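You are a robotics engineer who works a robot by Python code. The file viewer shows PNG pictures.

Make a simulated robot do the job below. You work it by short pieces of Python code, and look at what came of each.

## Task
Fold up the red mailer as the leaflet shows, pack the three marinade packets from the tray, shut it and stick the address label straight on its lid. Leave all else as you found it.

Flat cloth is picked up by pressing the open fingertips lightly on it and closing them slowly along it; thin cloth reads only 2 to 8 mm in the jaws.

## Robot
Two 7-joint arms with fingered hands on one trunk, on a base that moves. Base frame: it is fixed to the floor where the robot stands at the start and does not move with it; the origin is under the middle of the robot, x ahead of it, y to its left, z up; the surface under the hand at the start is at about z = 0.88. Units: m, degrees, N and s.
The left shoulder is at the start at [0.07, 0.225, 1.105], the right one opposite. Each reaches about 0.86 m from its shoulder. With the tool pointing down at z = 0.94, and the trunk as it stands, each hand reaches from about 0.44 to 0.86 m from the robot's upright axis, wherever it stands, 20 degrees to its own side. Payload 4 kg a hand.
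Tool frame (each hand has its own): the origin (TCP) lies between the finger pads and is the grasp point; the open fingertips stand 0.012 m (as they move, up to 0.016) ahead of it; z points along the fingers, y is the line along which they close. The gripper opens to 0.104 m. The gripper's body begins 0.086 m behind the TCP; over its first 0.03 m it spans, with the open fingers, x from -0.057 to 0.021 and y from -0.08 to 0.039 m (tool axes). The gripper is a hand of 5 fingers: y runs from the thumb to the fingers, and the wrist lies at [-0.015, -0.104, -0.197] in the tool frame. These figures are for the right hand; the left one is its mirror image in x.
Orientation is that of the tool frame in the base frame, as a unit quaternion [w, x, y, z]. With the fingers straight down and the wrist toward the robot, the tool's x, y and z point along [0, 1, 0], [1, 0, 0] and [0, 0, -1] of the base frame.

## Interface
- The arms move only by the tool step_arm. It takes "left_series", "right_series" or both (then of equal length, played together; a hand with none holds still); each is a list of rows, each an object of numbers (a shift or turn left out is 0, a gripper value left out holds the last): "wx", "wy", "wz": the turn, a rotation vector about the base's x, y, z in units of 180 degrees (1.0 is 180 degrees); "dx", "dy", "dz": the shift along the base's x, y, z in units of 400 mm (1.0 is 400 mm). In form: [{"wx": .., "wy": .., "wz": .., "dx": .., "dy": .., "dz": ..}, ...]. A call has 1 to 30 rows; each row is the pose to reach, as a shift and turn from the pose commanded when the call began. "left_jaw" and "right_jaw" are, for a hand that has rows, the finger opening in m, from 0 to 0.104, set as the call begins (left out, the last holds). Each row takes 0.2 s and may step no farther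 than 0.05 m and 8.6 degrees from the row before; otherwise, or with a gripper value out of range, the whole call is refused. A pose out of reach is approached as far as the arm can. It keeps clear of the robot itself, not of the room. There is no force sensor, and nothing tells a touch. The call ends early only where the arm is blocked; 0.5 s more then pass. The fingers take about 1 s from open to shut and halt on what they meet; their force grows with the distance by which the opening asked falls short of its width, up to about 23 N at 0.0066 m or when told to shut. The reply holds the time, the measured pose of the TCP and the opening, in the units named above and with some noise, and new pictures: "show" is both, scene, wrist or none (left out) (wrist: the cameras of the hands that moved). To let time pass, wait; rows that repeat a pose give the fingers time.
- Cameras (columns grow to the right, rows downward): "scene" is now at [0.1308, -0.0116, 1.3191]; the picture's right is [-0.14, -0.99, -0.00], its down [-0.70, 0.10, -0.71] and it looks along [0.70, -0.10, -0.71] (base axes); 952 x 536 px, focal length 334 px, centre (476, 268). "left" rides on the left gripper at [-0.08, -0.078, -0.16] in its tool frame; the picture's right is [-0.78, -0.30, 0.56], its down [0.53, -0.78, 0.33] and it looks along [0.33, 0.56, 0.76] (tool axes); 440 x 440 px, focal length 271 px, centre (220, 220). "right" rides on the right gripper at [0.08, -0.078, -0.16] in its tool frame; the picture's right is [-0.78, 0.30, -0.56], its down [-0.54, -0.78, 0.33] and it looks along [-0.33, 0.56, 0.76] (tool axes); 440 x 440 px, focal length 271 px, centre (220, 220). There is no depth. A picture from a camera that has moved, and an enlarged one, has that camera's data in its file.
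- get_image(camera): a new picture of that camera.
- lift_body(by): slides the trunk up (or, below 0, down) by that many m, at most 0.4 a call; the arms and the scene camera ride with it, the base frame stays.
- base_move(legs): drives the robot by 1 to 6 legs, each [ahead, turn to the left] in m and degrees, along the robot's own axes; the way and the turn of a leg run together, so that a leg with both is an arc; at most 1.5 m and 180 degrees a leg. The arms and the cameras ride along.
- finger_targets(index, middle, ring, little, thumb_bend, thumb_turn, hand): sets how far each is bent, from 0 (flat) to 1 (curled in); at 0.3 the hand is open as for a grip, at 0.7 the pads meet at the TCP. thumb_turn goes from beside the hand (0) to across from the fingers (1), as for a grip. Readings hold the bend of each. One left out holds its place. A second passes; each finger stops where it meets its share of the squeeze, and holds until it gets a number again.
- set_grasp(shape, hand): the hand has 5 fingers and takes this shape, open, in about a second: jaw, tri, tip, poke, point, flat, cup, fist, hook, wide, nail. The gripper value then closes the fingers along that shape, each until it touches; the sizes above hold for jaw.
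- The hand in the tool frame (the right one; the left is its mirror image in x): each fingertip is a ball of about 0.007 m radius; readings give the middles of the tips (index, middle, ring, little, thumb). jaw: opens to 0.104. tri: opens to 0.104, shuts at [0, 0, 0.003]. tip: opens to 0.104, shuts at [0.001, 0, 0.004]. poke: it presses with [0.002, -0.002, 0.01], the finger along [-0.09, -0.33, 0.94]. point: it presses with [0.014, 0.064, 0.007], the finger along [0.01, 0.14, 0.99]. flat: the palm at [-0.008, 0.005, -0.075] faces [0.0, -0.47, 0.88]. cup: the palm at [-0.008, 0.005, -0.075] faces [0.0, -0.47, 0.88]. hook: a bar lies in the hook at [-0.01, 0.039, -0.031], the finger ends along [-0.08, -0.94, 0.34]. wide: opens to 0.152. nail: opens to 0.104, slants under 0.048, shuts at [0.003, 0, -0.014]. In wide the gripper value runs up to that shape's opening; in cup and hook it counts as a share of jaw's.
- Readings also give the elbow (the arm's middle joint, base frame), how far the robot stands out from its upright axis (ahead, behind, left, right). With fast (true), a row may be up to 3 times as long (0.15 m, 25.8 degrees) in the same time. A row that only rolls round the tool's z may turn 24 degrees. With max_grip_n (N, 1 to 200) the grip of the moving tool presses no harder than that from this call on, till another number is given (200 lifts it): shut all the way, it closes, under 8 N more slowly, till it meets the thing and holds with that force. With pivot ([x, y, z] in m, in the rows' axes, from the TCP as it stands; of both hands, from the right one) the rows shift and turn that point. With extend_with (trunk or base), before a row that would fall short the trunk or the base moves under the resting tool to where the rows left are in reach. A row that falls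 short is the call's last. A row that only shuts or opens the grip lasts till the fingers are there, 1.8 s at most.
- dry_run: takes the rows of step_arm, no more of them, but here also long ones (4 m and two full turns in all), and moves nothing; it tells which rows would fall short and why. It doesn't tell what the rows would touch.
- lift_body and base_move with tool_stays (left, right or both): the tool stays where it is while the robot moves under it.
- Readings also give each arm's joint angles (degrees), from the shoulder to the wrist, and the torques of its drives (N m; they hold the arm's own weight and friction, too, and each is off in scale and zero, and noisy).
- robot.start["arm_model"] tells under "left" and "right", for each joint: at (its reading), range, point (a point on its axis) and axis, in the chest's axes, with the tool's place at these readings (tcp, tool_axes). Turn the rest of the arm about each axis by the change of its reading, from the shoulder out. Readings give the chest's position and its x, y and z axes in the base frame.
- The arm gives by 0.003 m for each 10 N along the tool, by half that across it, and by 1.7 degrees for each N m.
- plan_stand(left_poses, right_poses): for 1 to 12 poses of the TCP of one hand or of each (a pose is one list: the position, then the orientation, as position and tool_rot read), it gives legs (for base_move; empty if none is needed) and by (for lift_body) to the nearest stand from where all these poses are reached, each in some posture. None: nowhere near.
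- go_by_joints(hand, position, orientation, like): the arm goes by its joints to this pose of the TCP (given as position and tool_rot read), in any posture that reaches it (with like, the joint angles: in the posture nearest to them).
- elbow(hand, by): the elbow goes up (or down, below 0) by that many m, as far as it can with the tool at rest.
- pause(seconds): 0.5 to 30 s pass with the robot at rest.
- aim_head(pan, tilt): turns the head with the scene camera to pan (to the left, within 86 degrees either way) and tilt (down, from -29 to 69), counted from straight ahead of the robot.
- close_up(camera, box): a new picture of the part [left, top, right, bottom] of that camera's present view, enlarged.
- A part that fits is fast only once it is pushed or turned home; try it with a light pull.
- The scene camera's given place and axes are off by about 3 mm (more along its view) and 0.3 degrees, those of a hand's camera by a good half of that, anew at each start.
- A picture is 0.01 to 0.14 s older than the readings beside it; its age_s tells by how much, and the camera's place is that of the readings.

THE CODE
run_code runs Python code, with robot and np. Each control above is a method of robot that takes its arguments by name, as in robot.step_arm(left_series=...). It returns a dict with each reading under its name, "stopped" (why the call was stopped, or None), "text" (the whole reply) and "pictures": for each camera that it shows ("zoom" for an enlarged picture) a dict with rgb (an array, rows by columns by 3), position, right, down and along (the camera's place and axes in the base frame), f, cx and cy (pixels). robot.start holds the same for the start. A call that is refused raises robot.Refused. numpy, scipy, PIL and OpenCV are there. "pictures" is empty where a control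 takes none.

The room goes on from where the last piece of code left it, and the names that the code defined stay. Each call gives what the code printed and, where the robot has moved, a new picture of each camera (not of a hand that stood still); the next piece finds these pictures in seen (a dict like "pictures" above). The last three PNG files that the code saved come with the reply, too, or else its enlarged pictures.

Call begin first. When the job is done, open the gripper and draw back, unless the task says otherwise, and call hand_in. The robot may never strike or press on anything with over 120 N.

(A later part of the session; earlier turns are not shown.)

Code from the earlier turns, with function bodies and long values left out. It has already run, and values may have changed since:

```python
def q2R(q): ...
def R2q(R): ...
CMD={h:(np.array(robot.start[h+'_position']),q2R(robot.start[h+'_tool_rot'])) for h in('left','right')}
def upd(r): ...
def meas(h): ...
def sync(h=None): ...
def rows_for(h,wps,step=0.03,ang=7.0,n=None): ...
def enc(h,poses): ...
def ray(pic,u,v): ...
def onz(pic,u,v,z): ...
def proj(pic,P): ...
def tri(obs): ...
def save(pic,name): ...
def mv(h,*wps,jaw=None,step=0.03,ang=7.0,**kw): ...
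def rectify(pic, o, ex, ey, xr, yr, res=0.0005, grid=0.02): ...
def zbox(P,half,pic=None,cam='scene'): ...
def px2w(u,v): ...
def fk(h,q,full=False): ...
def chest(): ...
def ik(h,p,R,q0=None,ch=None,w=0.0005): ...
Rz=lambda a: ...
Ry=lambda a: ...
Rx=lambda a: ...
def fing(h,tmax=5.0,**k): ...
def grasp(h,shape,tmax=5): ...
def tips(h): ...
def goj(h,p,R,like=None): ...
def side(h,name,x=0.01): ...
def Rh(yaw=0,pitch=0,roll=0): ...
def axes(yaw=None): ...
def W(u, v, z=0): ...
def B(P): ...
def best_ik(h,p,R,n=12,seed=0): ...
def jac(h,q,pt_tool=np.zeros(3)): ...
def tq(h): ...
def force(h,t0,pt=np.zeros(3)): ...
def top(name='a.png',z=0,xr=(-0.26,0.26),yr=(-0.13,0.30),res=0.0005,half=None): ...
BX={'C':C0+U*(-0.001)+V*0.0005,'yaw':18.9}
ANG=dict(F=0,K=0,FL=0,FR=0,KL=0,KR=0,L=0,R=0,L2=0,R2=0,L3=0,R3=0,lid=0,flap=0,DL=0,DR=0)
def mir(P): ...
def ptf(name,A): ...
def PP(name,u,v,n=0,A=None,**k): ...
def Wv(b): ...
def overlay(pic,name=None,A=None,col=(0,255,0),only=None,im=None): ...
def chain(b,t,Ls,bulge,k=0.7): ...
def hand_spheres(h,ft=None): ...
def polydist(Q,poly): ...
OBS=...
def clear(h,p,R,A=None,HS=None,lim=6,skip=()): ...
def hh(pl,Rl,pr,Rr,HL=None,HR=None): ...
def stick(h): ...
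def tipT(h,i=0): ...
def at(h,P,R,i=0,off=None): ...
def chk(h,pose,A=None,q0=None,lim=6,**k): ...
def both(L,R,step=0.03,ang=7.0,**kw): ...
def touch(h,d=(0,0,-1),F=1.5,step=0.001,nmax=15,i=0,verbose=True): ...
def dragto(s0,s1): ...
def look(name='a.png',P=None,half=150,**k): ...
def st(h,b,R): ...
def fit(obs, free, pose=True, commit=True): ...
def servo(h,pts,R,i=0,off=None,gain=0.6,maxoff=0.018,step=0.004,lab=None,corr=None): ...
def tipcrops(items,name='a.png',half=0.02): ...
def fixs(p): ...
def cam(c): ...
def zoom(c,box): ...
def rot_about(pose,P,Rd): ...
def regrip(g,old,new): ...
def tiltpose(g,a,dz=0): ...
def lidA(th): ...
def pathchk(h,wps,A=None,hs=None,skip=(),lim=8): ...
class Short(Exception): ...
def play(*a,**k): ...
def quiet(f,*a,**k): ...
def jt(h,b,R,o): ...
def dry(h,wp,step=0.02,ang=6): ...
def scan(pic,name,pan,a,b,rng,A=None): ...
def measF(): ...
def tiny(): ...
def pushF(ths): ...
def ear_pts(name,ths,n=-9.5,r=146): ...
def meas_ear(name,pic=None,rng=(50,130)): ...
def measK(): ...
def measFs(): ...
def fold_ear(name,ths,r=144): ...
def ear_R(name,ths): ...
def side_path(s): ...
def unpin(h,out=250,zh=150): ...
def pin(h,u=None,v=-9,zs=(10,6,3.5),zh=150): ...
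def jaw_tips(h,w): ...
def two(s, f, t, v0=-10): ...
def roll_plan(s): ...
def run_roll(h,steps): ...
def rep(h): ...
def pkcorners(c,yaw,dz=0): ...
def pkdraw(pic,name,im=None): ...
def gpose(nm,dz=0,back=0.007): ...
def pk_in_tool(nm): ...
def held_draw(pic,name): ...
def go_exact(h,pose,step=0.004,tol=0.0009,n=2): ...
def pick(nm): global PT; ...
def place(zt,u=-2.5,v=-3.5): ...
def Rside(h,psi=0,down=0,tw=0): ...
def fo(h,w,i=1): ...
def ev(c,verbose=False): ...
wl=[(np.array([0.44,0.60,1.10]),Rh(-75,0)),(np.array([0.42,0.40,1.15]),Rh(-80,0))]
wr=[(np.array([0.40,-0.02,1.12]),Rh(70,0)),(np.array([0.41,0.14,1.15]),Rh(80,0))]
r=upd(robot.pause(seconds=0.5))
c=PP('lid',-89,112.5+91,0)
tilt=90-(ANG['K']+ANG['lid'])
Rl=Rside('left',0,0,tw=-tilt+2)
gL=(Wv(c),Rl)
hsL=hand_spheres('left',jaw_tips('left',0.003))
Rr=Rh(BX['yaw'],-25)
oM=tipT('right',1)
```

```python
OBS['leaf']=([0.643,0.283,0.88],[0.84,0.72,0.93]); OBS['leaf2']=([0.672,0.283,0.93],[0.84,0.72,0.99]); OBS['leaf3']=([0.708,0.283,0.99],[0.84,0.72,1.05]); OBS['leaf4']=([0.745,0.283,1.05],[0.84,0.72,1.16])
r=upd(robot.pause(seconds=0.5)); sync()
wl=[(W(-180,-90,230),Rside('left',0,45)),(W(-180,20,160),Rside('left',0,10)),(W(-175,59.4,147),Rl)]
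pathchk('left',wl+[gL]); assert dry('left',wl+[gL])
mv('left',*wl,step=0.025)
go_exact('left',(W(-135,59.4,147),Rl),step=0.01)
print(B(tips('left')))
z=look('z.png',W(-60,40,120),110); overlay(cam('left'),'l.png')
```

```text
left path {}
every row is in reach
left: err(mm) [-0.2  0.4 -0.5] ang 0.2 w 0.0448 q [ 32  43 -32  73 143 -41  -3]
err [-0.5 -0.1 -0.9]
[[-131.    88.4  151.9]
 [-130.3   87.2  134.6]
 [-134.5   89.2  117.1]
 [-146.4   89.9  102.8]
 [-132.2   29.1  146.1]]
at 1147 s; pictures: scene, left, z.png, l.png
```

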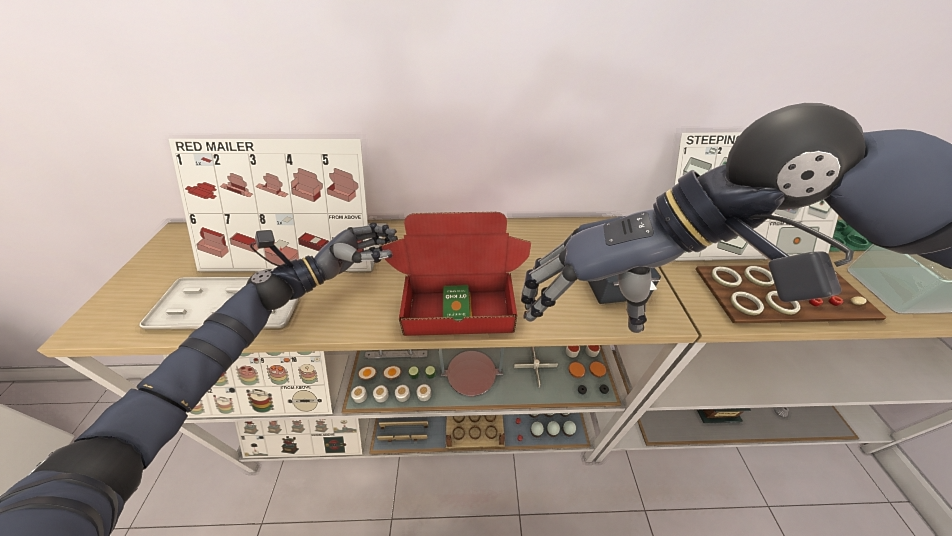

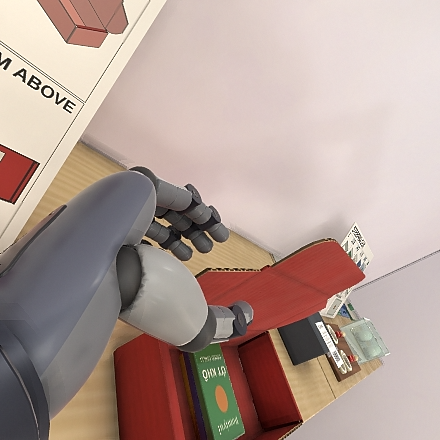

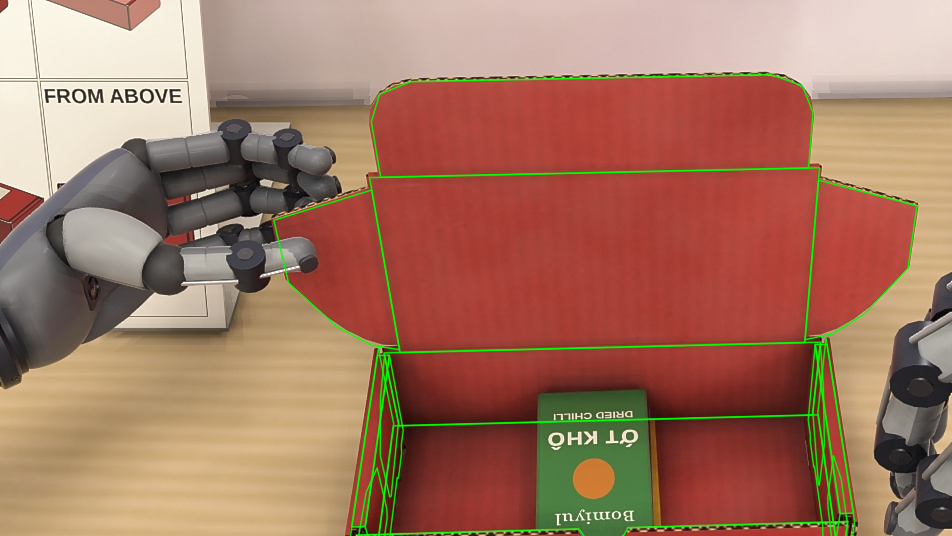

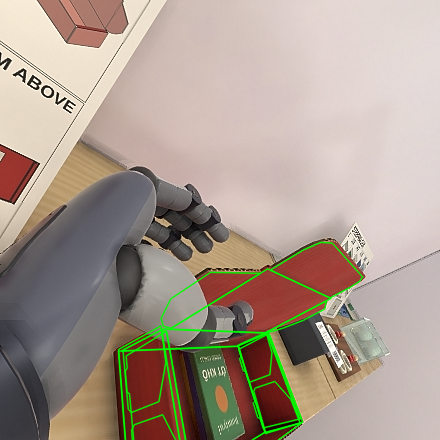

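```python
sync('left'); go_exact('left',(W(-89,59.6,147),Rl),step=0.01)
z=look('z0.png',W(-60,40,120),110)
p,R=CMD['left']; play(L=[(p,R)]*3,lj=0.012); print(B(tips('left')))
t0=tq('left'); play(L=[(p,R)]*4,lj=0.0); r=upd(robot.pause(seconds=0.5)); print(B(tips('left')),force('left',t0).round(1))
z=look('z.png',W(-20,40,100),120)
```

```text
err [-0.6 -0.1  0.6]
left: err(mm) [-0.4 -0.2  0.6] ang 0.1 w 0.0118 q [ 32  37 -36  79 134 -30   3]
[[ -85.3   73.8  154. ]
 [ -84.9   71.4  136.4]
 [ -89.3   73.4  119.6]
 [-100.9   74.2  104.9]
 [ -86.2   44.9  146.6]]
left: err(mm) [-0.4 -0.2  0.2] ang 0.1 w 0.0 q [ 32  37 -36  79 134 -30   2]
[[ -84.4   66.   154.9]
 [ -84.5   65.4  136.5]
 [ -87.8   63.9  119.9]
 [-101.    62.6  105.1]
 [ -86.3   53.   148.8]] [-0.2  0.3 -0.5]
at 1153 s; pictures: scene, left, z0.png, z.png
```

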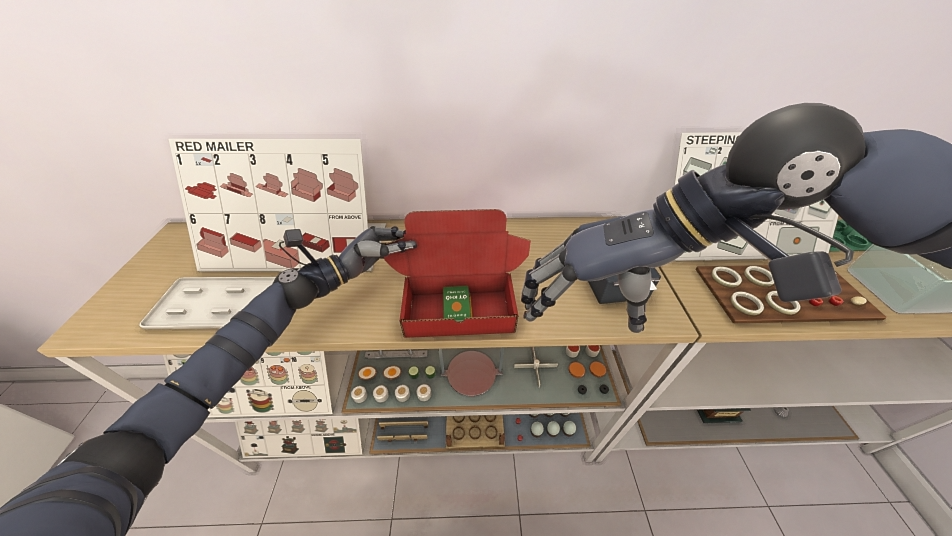

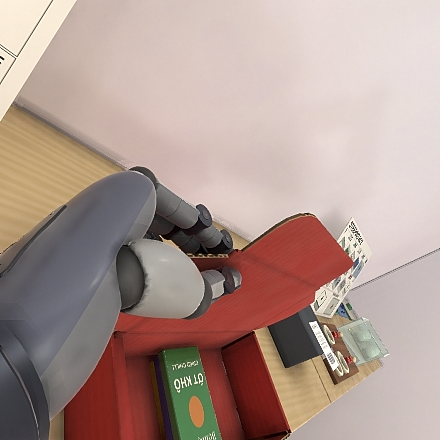

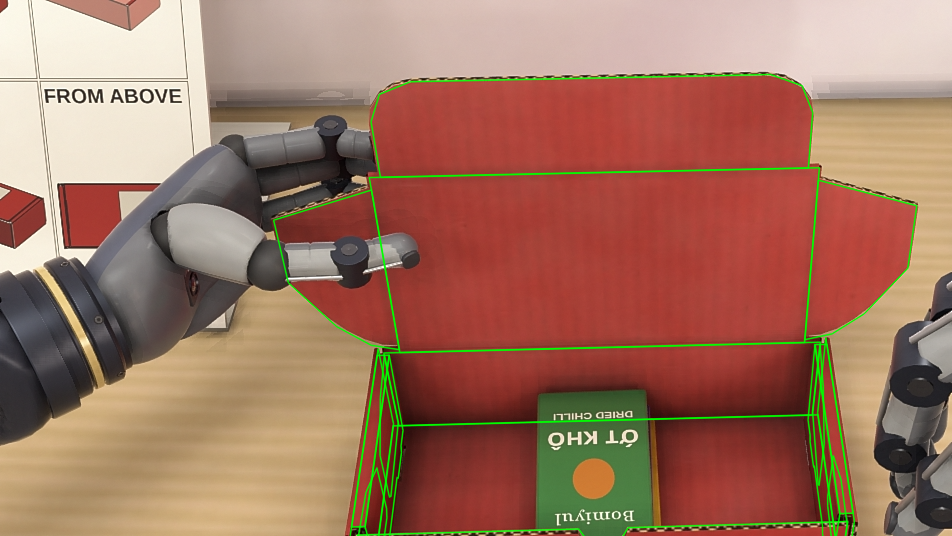

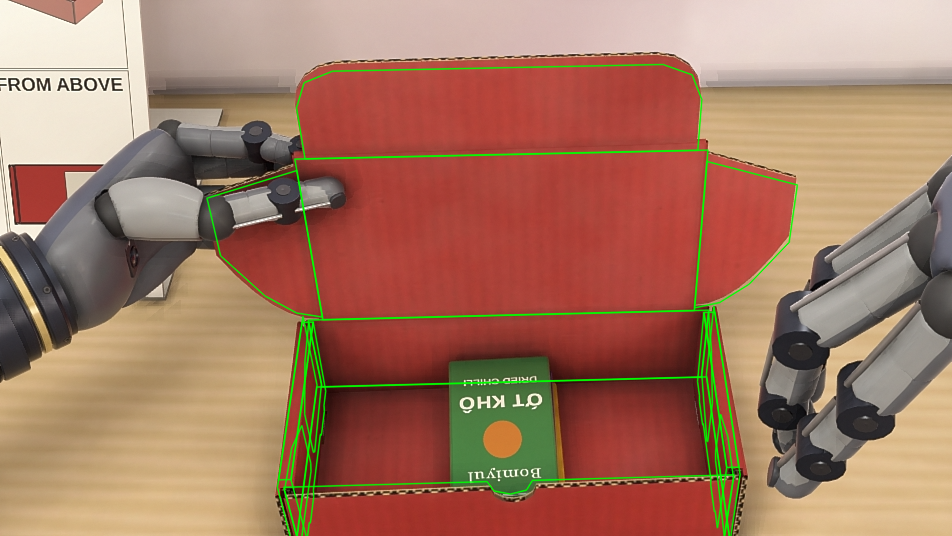

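```python
oM=tipT('right',1); sync('right')
ANG['lid']=-6.5; BX['C']=BX['C']+np.array([-0.003,-0.001,0])
def fpose(th,n=-8.5,d=39,u=-60): return at('right',Wv(PP('flap',u,221+d,n,flap=th)),Rr,off=oM)
p0=fpose(0,-24)
wr=[(np.array([0.42,-0.06,1.17]),Rh(35,-15)),(p0[0]+[-0.03,-0.03,0.05],Rr),(p0[0]+[0,0,0.035],Rr),p0]
pathchk('right',wr); assert dry('right',wr+[fpose(t) for t in (20,50,80,105)])
print([hh(*meas('left'),*w) for w in wr])
mv('right',*wr,step=0.02); go_exact('right',p0); sync('right')
print(B(tips('right')))
t0=tq('right'); t0l=tq('left')
for th,n in ((0,-16),(5,-12),(15,-10),(25,-9),(35,-8.5),(45,-8.5)):
    quiet(mv,'right',fpose(th,n),step=0.004); print(th,B(tips('right')[1]),force('right',t0,oM).round(1),force('left',t0l).round(1),B(tips('left')[4]))
z=look('z.png',W(-20,40,100),120,A=dict(ANG,flap=45))
```

```text
right path {'flap': ('idx2', -1.3)}
every row is in reach
[(244.8, 'th3', 'idx3'), (90.2, 'idx3', 'idx3'), (66.0, 'th3', 'th3'), (39.0, 'idx3', 'idx3')]
right: err(mm) [-0.  -0.2  0. ] ang 0.4 w 0.0994 q [  93    3 -102   90   30  -80   98]
err [ 0.5 -0.3  0.1]
[[-76.5  93.2 202.9]
 [-60.   94.  200.4]
 [-44.3  92.  204.6]
 [-29.1  80.2 218.1]
 [-69.7 -15.6 152.6]]
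0 [-59.8  85.1 201. ] [ 1.6  0.2 -0.3] [-1.9  0.1  1.7] [-87.4  54.2 147.1]
5 [-59.5  78.2 203.9] [ 2.4  0.7 -1.3] [-2.3 -0.6 -0.7] [-87.1  55.8 146.4]
15 [-59.6  69.5 203.8] [ 4.3  0.7 -1.7] [-2.6 -0.6  0. ] [-88.   55.1 147.9]
25 [-59.7  62.7 204.7] [4.8 0.3 0.1] [-5.4  0.1  0.6] [-88.9  53.8 147.7]
35 [-59.2  55.1 204.5] [ 6.3  0.6 -0.6] [-5.9  0.2  0.2] [-88.9  53.5 147.6]
45 [-58.9  51.4 200.3] [ 7.2  0.6 -1.1] [-6.7  0.6  0.4] [-88.1  52.2 148.2]
at 1163 s; pictures: scene, right, z.png
```

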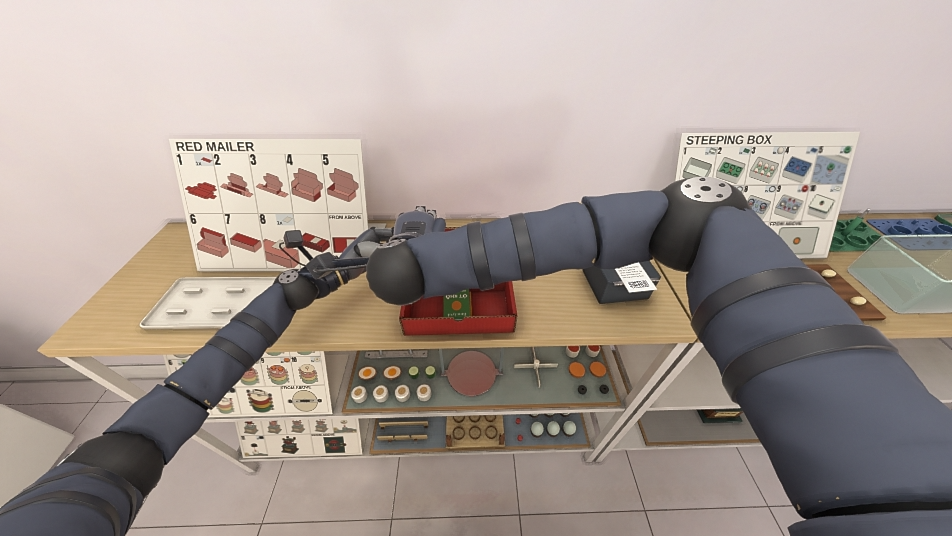

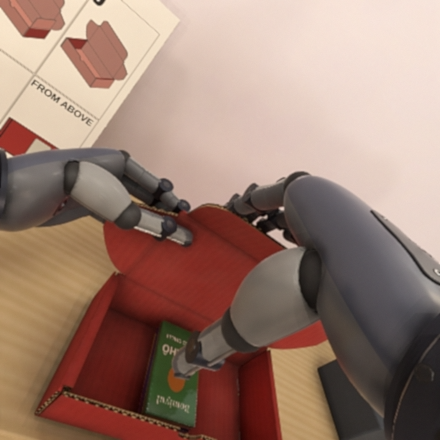

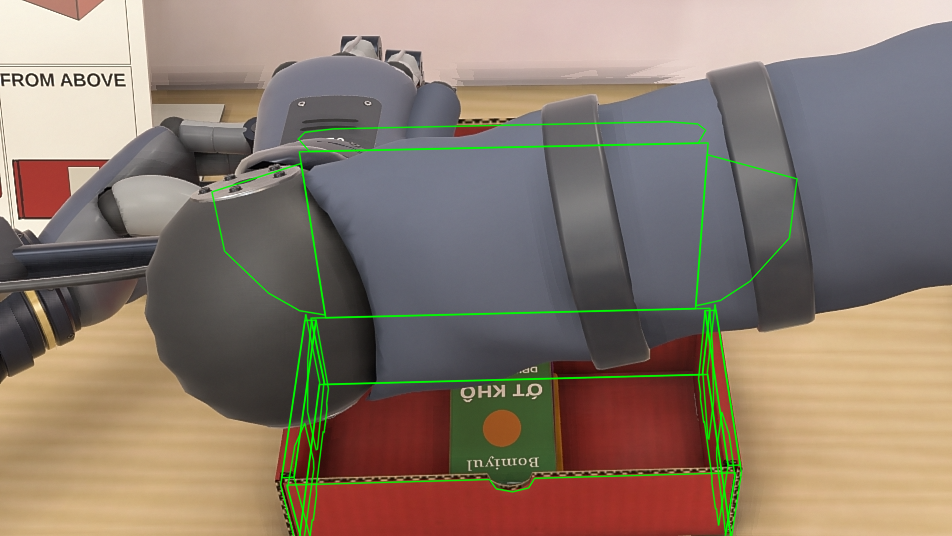

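```python
def th_est():
    T=B(tips('left')); vl=(T[4,1]+T[0,1])/2; vc,zc=vl+0.5,164.3
    b=B(tips('right')[1]); dv,dz=b[1]-vc,b[2]-zc; r=np.hypot(dv,dz)
    lean=np.degrees(np.arctan2(vc-55,108))
    return round(np.degrees(np.arctan2(-dv,dz)+np.arcsin(8.2/r))+lean,1),round(np.sqrt(r*r-8.2**2),1)
print(th_est())
for th in (55,65,75,85,95):
    quiet(mv,'right',fpose(th,-8.5,d=38),step=0.004); print(th,th_est(),B(tips('right')[1]),force('right',t0,oM).round(1),force('left',t0l).round(1),B(tips('left')[4]))
ANG['lid']=-3.5
overlay(zoom('right',[60,150,360,450]),'r.png',A=dict(ANG,flap=th_est()[0]))
overlay(zoom('left',[140,150,430,440]),'l.png',A=dict(ANG,flap=th_est()[0]))
```

```text
(np.float64(26.7), np.float64(35.8))
55 (np.float64(39.9), np.float64(35.3)) [-59.3  43.6 197.2] [ 7.5  0.3 -0.8] [-5.5 -0.3  0.5] [-88.5  52.5 147.6]
65 (np.float64(52.5), np.float64(35.5)) [-58.9  37.8 193.4] [7.9 0.8 0.8] [-6.4 -0.5  0.4] [-87.4  53.  146.1]
75 (np.float64(61.5), np.float64(33.7)) [-59.9  35.1 188.7] [7.5 0.9 1.7] [-5.8 -0.1  0.3] [-87.4  53.  146.1]
85 (np.float64(72.8), np.float64(33.4)) [-60.2  31.2 183.3] [8.4 1.1 1.5] [-5.4 -0.5 -0.1] [-87.5  53.1 146. ]
95 (np.float64(82.8), np.float64(32.0)) [-60.   30.  177.9] [5.8 0.3 2.6] [-4.4  0.4 -0.1] [-87.4  53.4 146.2]
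Traceback (most recent call last):
  File "code132", line 10, in <module>
    overlay(zoom('right',[60,150,360,450]),'r.png',A=dict(ANG,flap=th_est()[0]))
            ~~~~^^^^^^^^^^^^^^^^^^^^^^^^^^
  File "code36", line 7, in zoom
    p=robot.close_up(camera=c,box=[int(b) for b in box])['pictures']['zoom']; return fixs(p) if c=='scene' else p
      ~~~~~~~~~~~~~~^^^^^^^^^^^^^^^^^^^^^^^^^^^^^^^^^^^^
Refused: 450 is not a number from 0 to 440
at 1168 s; pictures: scene, right
```

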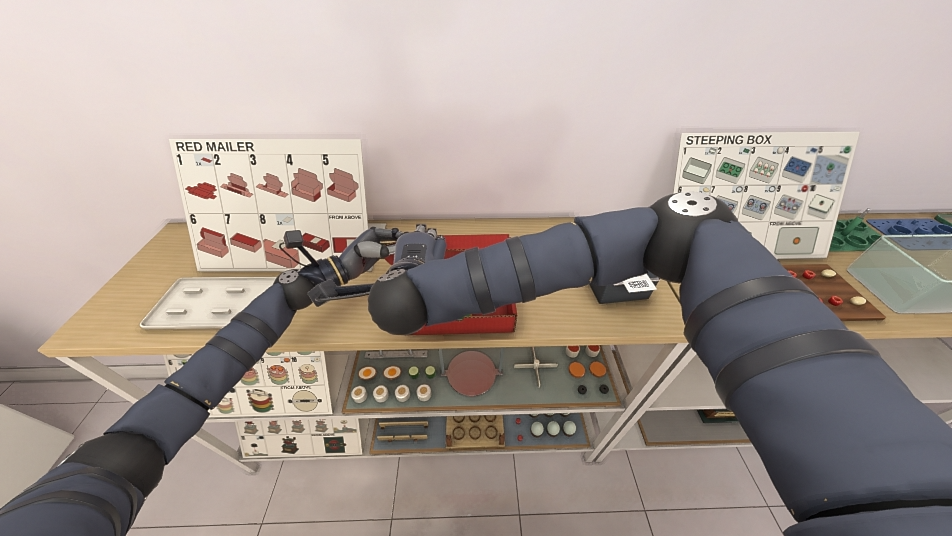

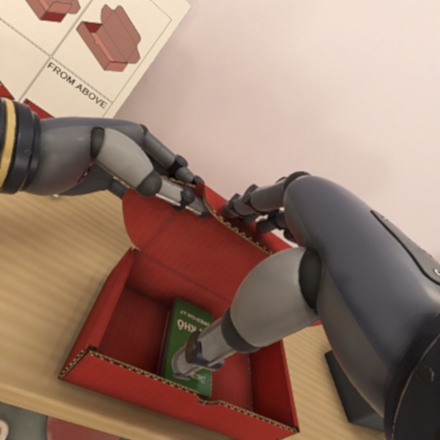

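```python
A=dict(ANG,flap=th_est()[0])
zr=zoom('right',[50,140,350,440]); overlay(zr,'r.png',A=A,only=['lid','flap','DL','F','K'])
zl=zoom('left',[140,140,440,440]); overlay(zl,'l.png',A=A,only=['lid','flap','DR','F','K'])
print(scan(zr,'flap','flap',(-77,271),(-20,271),(60,115),A),scan(zl,'flap','flap',(-77,271),(77,271),(60,115),A))
```

```text
(83.4, 25.3) (85.8, 15.5)
at 1168 s; pictures: r.png, l.png
```

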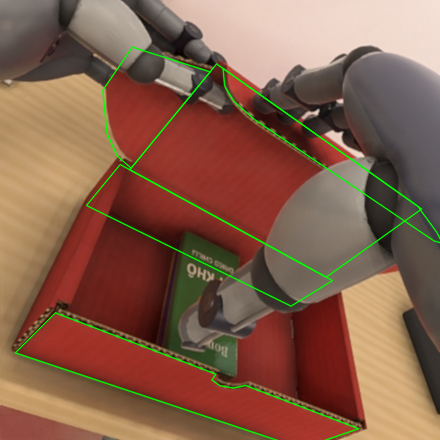

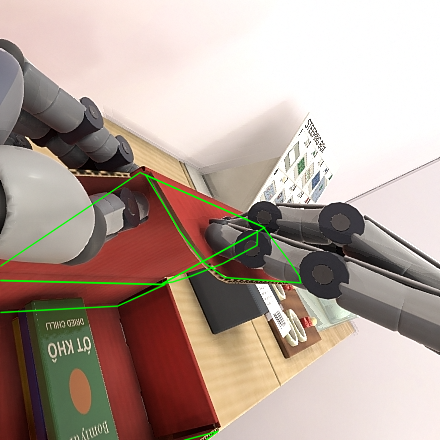

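```python
ANG['lid']=-6.5
def flap_meas():
    A=dict(ANG,lid=-3.5); zr=zoom('right',[50,140,350,440]); zl=zoom('left',[140,140,440,440])
    a,b=scan(zr,'flap','flap',(-77,271),(-20,271),(60,120),A),scan(zl,'flap','flap',(-77,271),(77,271),(60,120),A)
    A['flap']=(a[0]+b[0])/2
    overlay(zr,'r.png',A=A,only=['lid','flap','DL','F','K']); overlay(zl,'l.png',A=A,only=['lid','flap','DR','F','K']); return a,b
for th in (103,109,113,116):
    quiet(mv,'right',fpose(th,-8.5,d=37),step=0.003); m=flap_meas(); print(th,th_est(),m,B(tips('right')[1]),force('right',t0,oM).round(1),force('left',t0l).round(1),B(tips('left')[4]))
    if th_est()[0]>100.5: break
```

```text
103 (np.float64(93.7), np.float64(32.3)) ((93.7, 22.4), (60.8, 7.7)) [-59.   27.8 172. ] [6.  0.8 2.3] [-2.5 -0.2 -0.1] [-87.2  53.5 148.2]
109 (np.float64(99.9), np.float64(32.5)) ((102.4, 21.0), (66.8, 4.1)) [-59.2  27.6 168.6] [5.7 0.7 1.7] [-1.4 -0.  -0.8] [-87.1  53.9 148.2]
113 (np.float64(103.8), np.float64(32.1)) ((103.6, 21.9), (70.1, 3.8)) [-59.4  27.5 166.3] [2.7 0.4 2.8] [-0.5  0.  -0.9] [-86.2  53.6 147.2]
at 1170 s; pictures: scene, right, r.png, l.png
```

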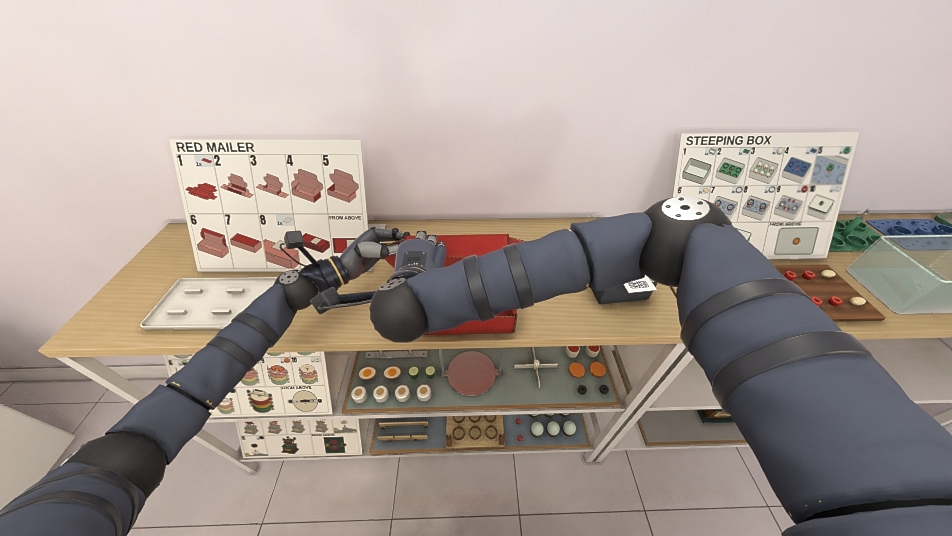

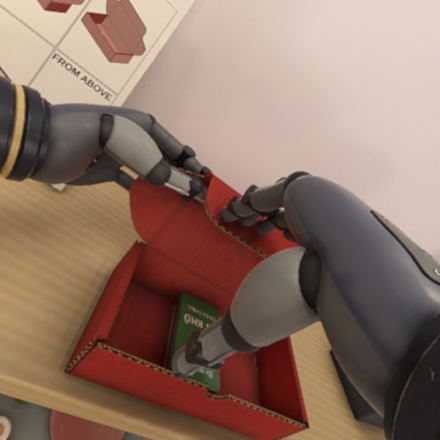

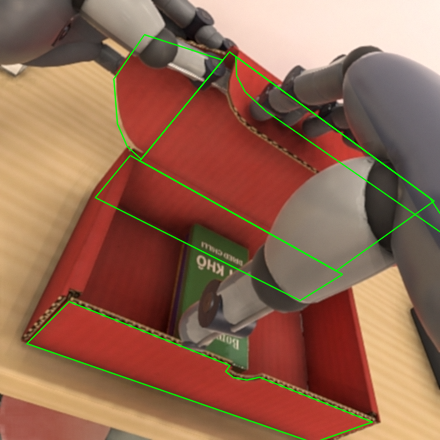

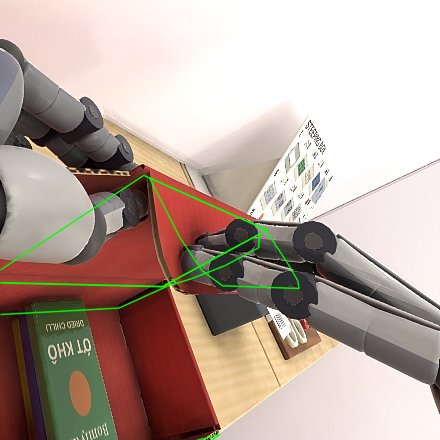

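```python
for th in (104,94,84,74):
    quiet(mv,'right',fpose(th,-10,d=35),step=0.004); print(th,th_est(),force('right',t0,oM).round(1))
p=CMD['right'][0]
mv('right',p+[0,0,0.02],step=0.005)
wr=[(p+[-0.02,-0.08,0.05],Rh(20,-15)),(np.array([0.45,-0.16,1.12]),Rh(60,0))]
assert dry('right',wr); mv('right',*wr)
p,R=CMD['left']; play(L=[(p,R)]*3,lj=0.012); play(L=[(p,R)]*3,lj=0.04)
mv('left',p+[0,0.03,-0.002],step=0.006); mv('left',W(-200,59,147),step=0.015)
ANG['lid']=-4; ANG['flap']=77
z=look('z.png',W(0,20,90),110); zl=cam('left'); overlay(zl,'l.png')
```

```text
104 (np.float64(97.4), np.float64(31.9)) [3.7 1.  0.4]
94 (np.float64(88.9), np.float64(31.6)) [2.  0.7 0.2]
84 (np.float64(77.7), np.float64(33.0)) [ 1.7  0.5 -0.6]
74 (np.float64(66.9), np.float64(33.8)) [ 1.1  0.2 -0.6]
right: err(mm) [-0.1  0.1 -0.5] ang 0.4 w 0.1032 q [  92    3 -101  102   28  -90  103]
every row is in reach
right: err(mm) [ 0.6 -1.3  0.3] ang 0.5 w 0.1028 q [102  61 -94 106 109 -59 -19]
left: err(mm) [ 1.5  1.5 -0.2] ang 0.3 w 0.0117 q [ 32  36 -36  79 134 -30   2]
left: err(mm) [ 1.5  1.5 -0.3] ang 0.3 w 0.0385 q [ 32  36 -36  79 134 -30   2]
left: err(mm) [-0.1  0.3  1.1] ang 0.3 w 0.0385 q [ 31  38 -33  77 136 -34   1]
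left: err(mm) [-1.3  0.4  1.3] ang 0.3 w 0.0385 q [ 29  43 -27  72 141 -45  -2]
at 1184 s; pictures: scene, right, left, z.png, l.png
```

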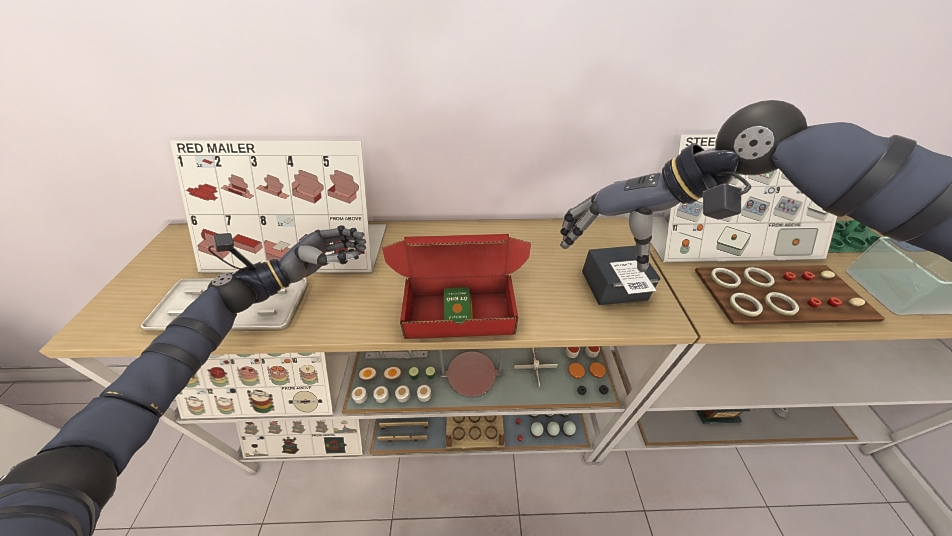

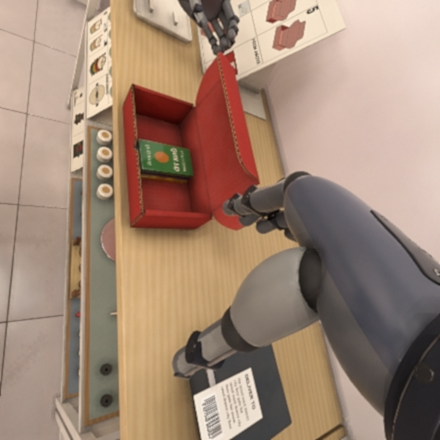

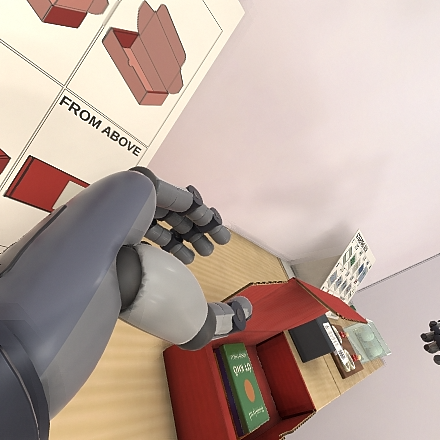

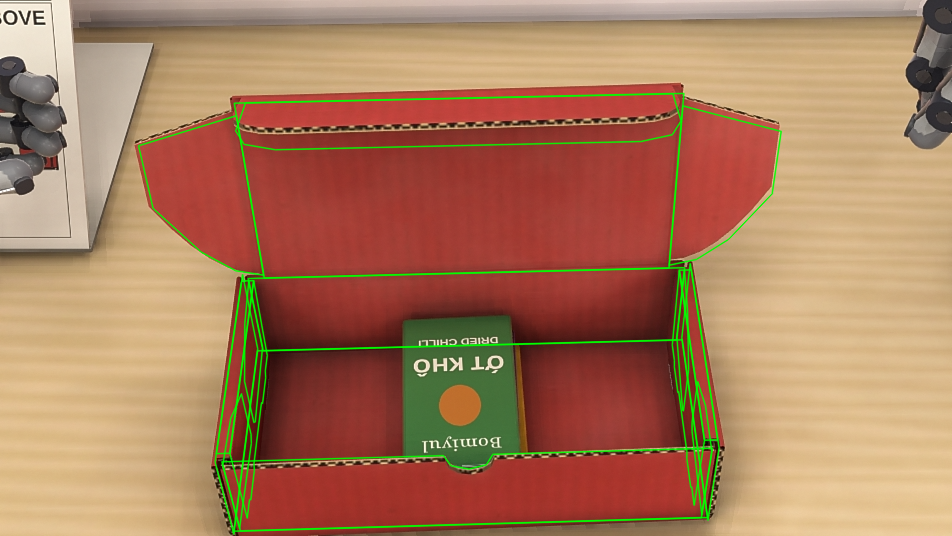

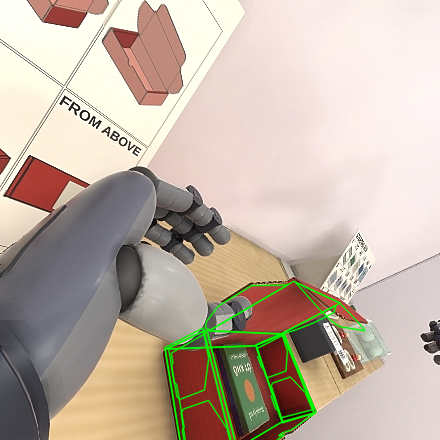

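```python
zr=zoom('right',[100,30,320,250])
obs=[(z,'F',-109.5,-113,220,466),(z,'F',109.5,-113,716,449),(z,'lid',-101.5,221,232,98),(z,'lid',101.5,221,683,85),(z,'DL',-148.5,198,136,143),(z,'DR',148.5,198,780,123),(z,'flap',-77,271,272,131),(z,'flap',77,271,645,120),(z,'K',-101.5,112.5,263,276),(z,'K',101.5,112.5,668,266)]
fit(obs,['lid','flap'])
overlay(z,'z.png'); overlay(zr,'r.png'); overlay(zoom('left',[150,210,380,440]),'l.png')
```

```text
C [0.5203 0.0689 0.882 ] yaw 1.32 {'lid': -5.9, 'flap': 72.2} res 4.7
at 1184 s; pictures: z.png, r.png, l.png
```

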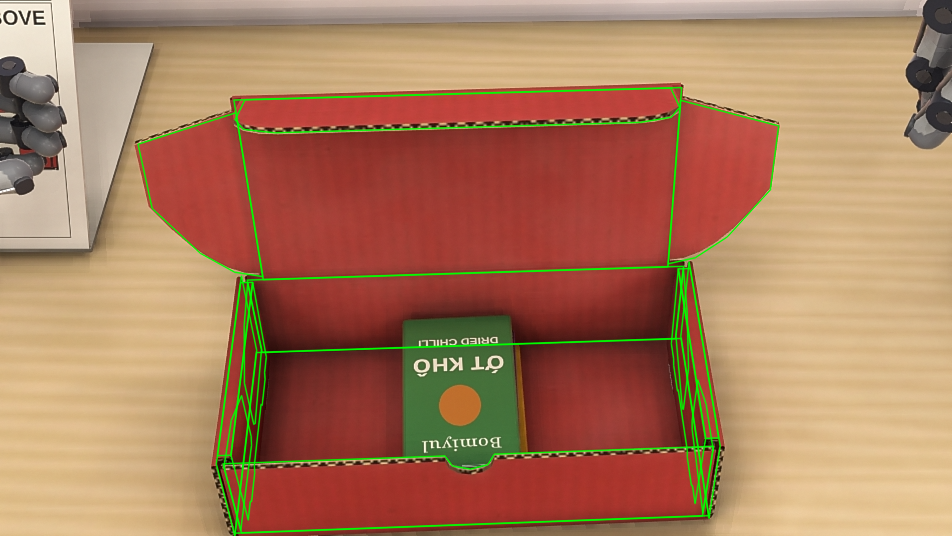

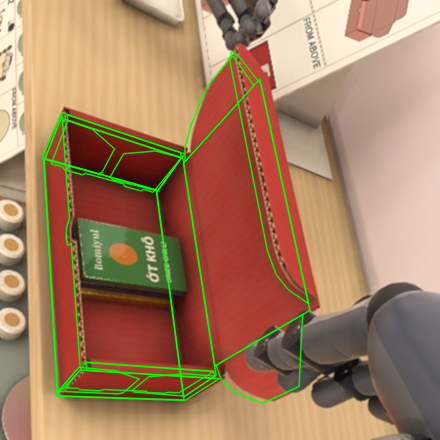

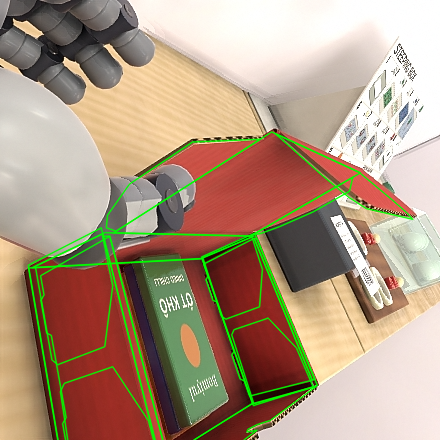

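```python
def Rpin2(h,lean,pit=0):
    s=1 if h=='right' else -1; return Rh(BX['yaw']+s*90,pit,-s*lean)
hsR=hand_spheres('right',jaw_tips('right',0.074)); hsLo=hand_spheres('left',jaw_tips('left',0.103))
for lean in (5,10,15):
    for v in (-25,-15):
        P=(W(-2,v,11),Rpin2('right',lean))
        print(lean,v,clear('right',*P,HS=hsR,lim=15,skip=('base',)),'| flexed',clear('right',*P,A={'lid':10},HS=hsR,lim=5,skip=('base','F','R3','R2','R','FR')))
def dpose(h,th,n=-8.5,d=38,s=56,psi=None,down=5,A=None,off=None):
    sg=1 if h=='right' else -1; pan='DR' if sg>0 else 'DL'
    psi=np.interp(th,[0,60,130],[-15,0,15]) if psi is None else psi
    AA=dict(A or ANG); AA[pan]=th
    return at(h,Wv(PP(pan,sg*(101.5+d),112.5+s,n,AA)),Rside(h,psi,down),off=jaw_tips(h,0.103)[1] if off is None else off)
P=(W(-2,-20,11),Rpin2('right',10))
for th in (0,20,40,60,80,100,115,130):
    pl=dpose('left',th); print(th,B(pl[0]),clear('left',*pl,A={'DL':th},HS=hsLo,lim=10),hh(*pl,*P,HL=hsLo,HR=hsR),clear('right',*P,A={'DL':th},HS=hsR,lim=15).get('DL'))
```

```text
5 -25 {'F': ('idx1', 8.6), 'flap': ('cuff', 12.1), 'table': ('idx3', 1.5)} | flexed {'flap': ('cuff', -19.1), 'table': ('idx3', 1.5)}
5 -15 {'flap': ('cuff', 2.2), 'table': ('idx3', 1.5)} | flexed {'flap': ('cuff', -21.1), 'table': ('idx3', 1.5)}
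10 -25 {'F': ('idx1', 4.3), 'table': ('idx3', 1.0)} | flexed {'flap': ('cuff', -11.5), 'table': ('idx3', 1.0)}
10 -15 {'F': ('idx1', 13.8), 'table': ('idx3', 1.0)} | flexed {'flap': ('cuff', -17.8), 'table': ('idx3', 1.0)}
15 -25 {'F': ('idx1', -0.4), 'table': ('idx3', 0.6)} | flexed {'flap': ('cuff', -0.7), 'table': ('idx3', 0.6)}
15 -15 {'F': ('idx1', 9.0), 'table': ('idx3', 0.6)} | flexed {'flap': ('cuff', -8.9), 'table': ('idx3', 0.6)}
0 [-157.6   12.7  122.3] {'DL': ('idx3', -2.8)} (106.6, 'rng3', 'rng1') None
20 [-153.3   -2.1  123.5] {'DL': ('idx3', -2.0)} (100.3, 'rng3', 'rng1') None
40 [-144.2  -15.9  124.6] {'DL': ('idx3', -2.1)} (91.6, 'rng3', 'rng1') None
60 [-130.9  -27.   125.6] {'DL': ('idx3', -1.9)} (81.2, 'rng3', 'rng1') None
80 [-115.1  -34.4  126.2] {'DL': ('idx3', -1.6)} (69.4, 'rng3', 'rng1') None
100 [-97.5 -37.  126.5] {'DL': ('idx3', -1.1)} (57.2, 'rng3', 'rng1') None
115 [-84.2 -35.8 126.4] {'DL': ('idx3', -0.7)} (48.9, 'rng3', 'rng1') None
130 [-71.4 -31.7 126.1] {'DL': ('idx3', -0.3)} (41.0, 'th3', 'palm') None
at 1184 s; pictures: none, as the robot has not moved
```

```python
sync(); play(L=[CMD['left']]*4,R=[CMD['right']]*4,lj=0.104,rj=0.076); r=upd(robot.pause(seconds=1)); sync()
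def pin2(h,u=-1,v=-18,lean=12):
    s=1 if h=='right' else -1; Rp=Rpin2(h,lean)
    wp=[(W(s*120,-75,150),Rp),(W(u,-60,110),Rp),(W(u,-42,75),Rp),(W(u,v-3,50),Rp),(W(u,v,19),Rp)]
    res=pathchk(h,wp); assert dry(h,wp) and all(d>1 for k,(n,d) in res.items() if k not in('base','table'))
    mv(h,*wp[:-1],step=0.02); go_exact(h,wp[-2],n=1); sync(h); mv(h,wp[-1],step=0.008); print(B(tips(h)))
    t0=tq(h)
    for zz in (13,10,8,6,4.5,3):
        quiet(mv,h,W(u,v,zz),step=0.002); f=force(h,t0); print(zz,B(meas(h)[0]),f.round(1))
        if f[2]>14: break
    print(B(tips(h)))
pin2('right')
oL=tipT('left',1); print(oL)
p0=dpose('left',0,n=-22,down=0,off=oL)
wl=[(p0[0]+[0,0.035,0],p0[1]),p0]
pathchk('left',wl); assert dry('left',wl+[dpose('left',t,down=0,off=oL) for t in (30,60,90,130)])
mv('left',*wl,step=0.015); go_exact('left',p0); sync('left'); print(B(tips('left')))
z=look('z.png',W(-60,20,90),110)
```

```text
left: err(mm) [-1.1 -0.7 -0.1] ang 0.0 w 0.0956 q [ 29  43 -27  72 141 -45  -2]
right: err(mm) [ 0.  -0.2 -0.1] ang 0.0 w 0.0746 q [103  61 -94 106 109 -59 -18]
right path {'base': ('idx3', 5.8)}
every row is in reach
right: err(mm) [-1.5  0.5 -1.9] ang 0.3 w 0.0747 q [ 81  22 -99  84  96 -40 -41]
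err [ 1.1  0.2 -0.5]
right: err(mm) [0.1 0.8 0. ] ang 0.4 w 0.0747 q [ 77  21 -99  80  96 -38 -44]
[[-47.3 -22.2  13.5]
 [-46.3  -6.1  18. ]
 [-47.8   9.4  24.6]
 [-49.1  21.2  40.8]
 [ 44.7 -18.2  16.2]]
13 [ -1.8 -18.3  13.8] [ 0.1 -0.3  1.3]
10 [ -0.4 -18.5  13.7] [-0.8 -1.3  5.4]
8 [ -0.7 -18.5  13.7] [-1.  -1.4  8.3]
6 [ -0.2 -18.3  12.8] [-1.4 -1.6 10.5]
4.5 [ -0.3 -18.3  13.1] [-1.8 -3.1 13.6]
3 [ -0.7 -18.1  12.9] [-3.2 -3.1 15.9]
[[-44.8 -23.6   8.4]
 [-45.2  -6.2  12.8]
 [-46.6   9.2  19.4]
 [-47.5  21.1  35.7]
 [ 45.8 -18.5   9.1]]
[0.0114 0.0592 0.004 ]
left path {}
every row is in reach
left: err(mm) [ 2.3  2.7 -0.5] ang 0.3 w 0.0956 q [ 34  36 -30  61 139 -62  -8]
err [ 1.1  0.7 -0.1]
[[-141.    82.3  126.8]
 [-140.1   83.   109.9]
 [-143.4   84.4   94.1]
 [-162.6   84.9   78.3]
 [-172.7  -30.6  120.8]]
at 1206 s; pictures: scene, right, left, z.png
```

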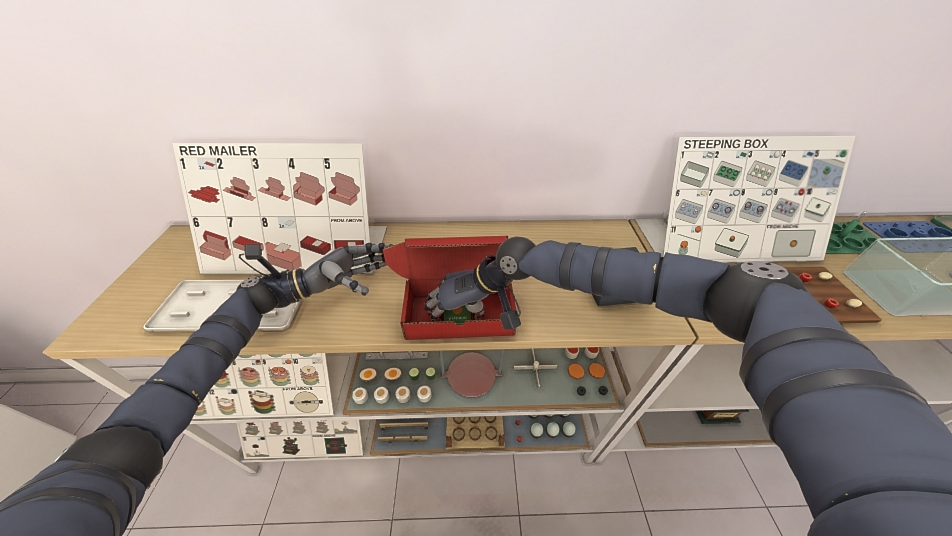

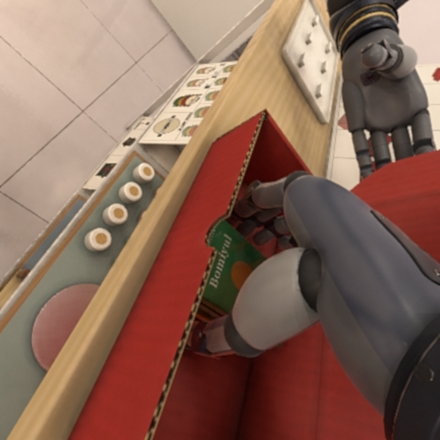

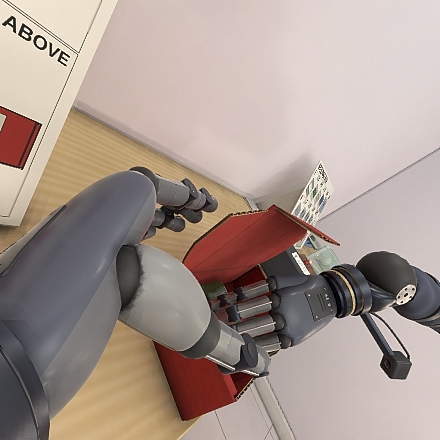

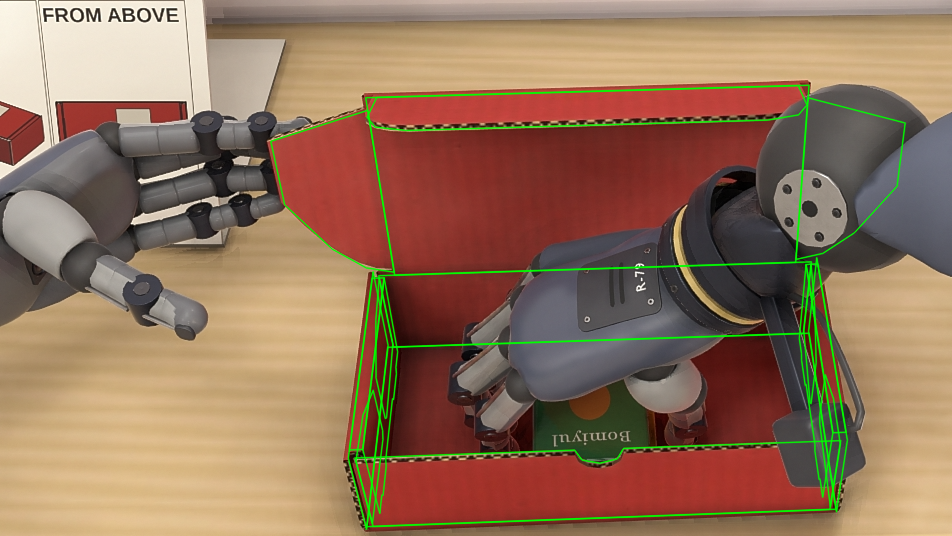

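```python
def lid_meas(pan,name=None,ur=(-70,-10),rng=(0,140)):
    sg=1 if pan=='DR' else -1
    z=zbox(W(sg*55,20,110),90); A=dict(ANG)
    a=scan(z,'lid','flap',(ur[0],271),(ur[1],271),(-30,30),A); A['lid']=a[0]
    b=scan(z,pan,pan,(sg*112,210.4),(sg*147,198.5),rng,A); A[pan]=b[0]
    if name: overlay(z,name,A=A,only=['lid','flap',pan,'F'])
    return a,b
print(lid_meas('DL',rng=(-20,40)))
t0=tq('left'); t0r=tq('right')
for th in (0,15,30,45,60,75,90,100):
    quiet(mv,'left',dpose('left',th,down=0,off=oL,d=37),step=0.005); print(th,B(tips('left')[1]),force('left',t0,oL).round(1),force('right',t0r).round(1),lid_meas('DL',{45:'a.png',75:'b.png',100:'c.png'}.get(th),rng=(th-45,th+15)))
```

```text
((-5.8, 29.7), (-4.0, 28.7))
0 [-139.5   68.7  112.5] [-0.1 -0.4  0.2] [ 0.6  0.7 -1.3] ((-5.7, 36.9), (-3.4, 29.0))
15 [-139.2   58.   111.5] [ 2.  -0.9  1. ] [ 0.2  0.7 -0.8] ((-1.2, 32.1), (3.6, 38.4))
30 [-136.4   48.3  112.8] [ 3.5 -1.1  0.1] [-0.3 -0.   0.3] ((4.7, 28.5), (17.8, 48.0))
45 [-134.7   39.9  113.4] [ 4.3 -0.9  1.4] [-0.4  0.4  0. ] ((4.7, 23.3), (32.4, 48.4))
60 [-126.6   32.   115.2] [ 5.3 -1.   1.6] [-0.3 -0.2  0.5] ((4.6, 16.8), (54.6, 50.0))
75 [-118.2   26.3  115.5] [3.9 0.6 2.7] [-0.1  0.2 -0.2] ((4.3, 32.3), (72.5, 46.6))
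90 [-107.5   23.3  115.7] [3.4 0.4 4.1] [ 0.4 -0.1 -0.7] ((3.3, 27.4), (92.8, 39.7))
100 [-105.3   25.4  114.8] [ 6.3 -1.3  3.4] [ 0.1  0.3 -0.3] ((1.7, 22.6), (104.2, 32.4))
at 1224 s; pictures: scene, left, a.png, b.png, c.png
```

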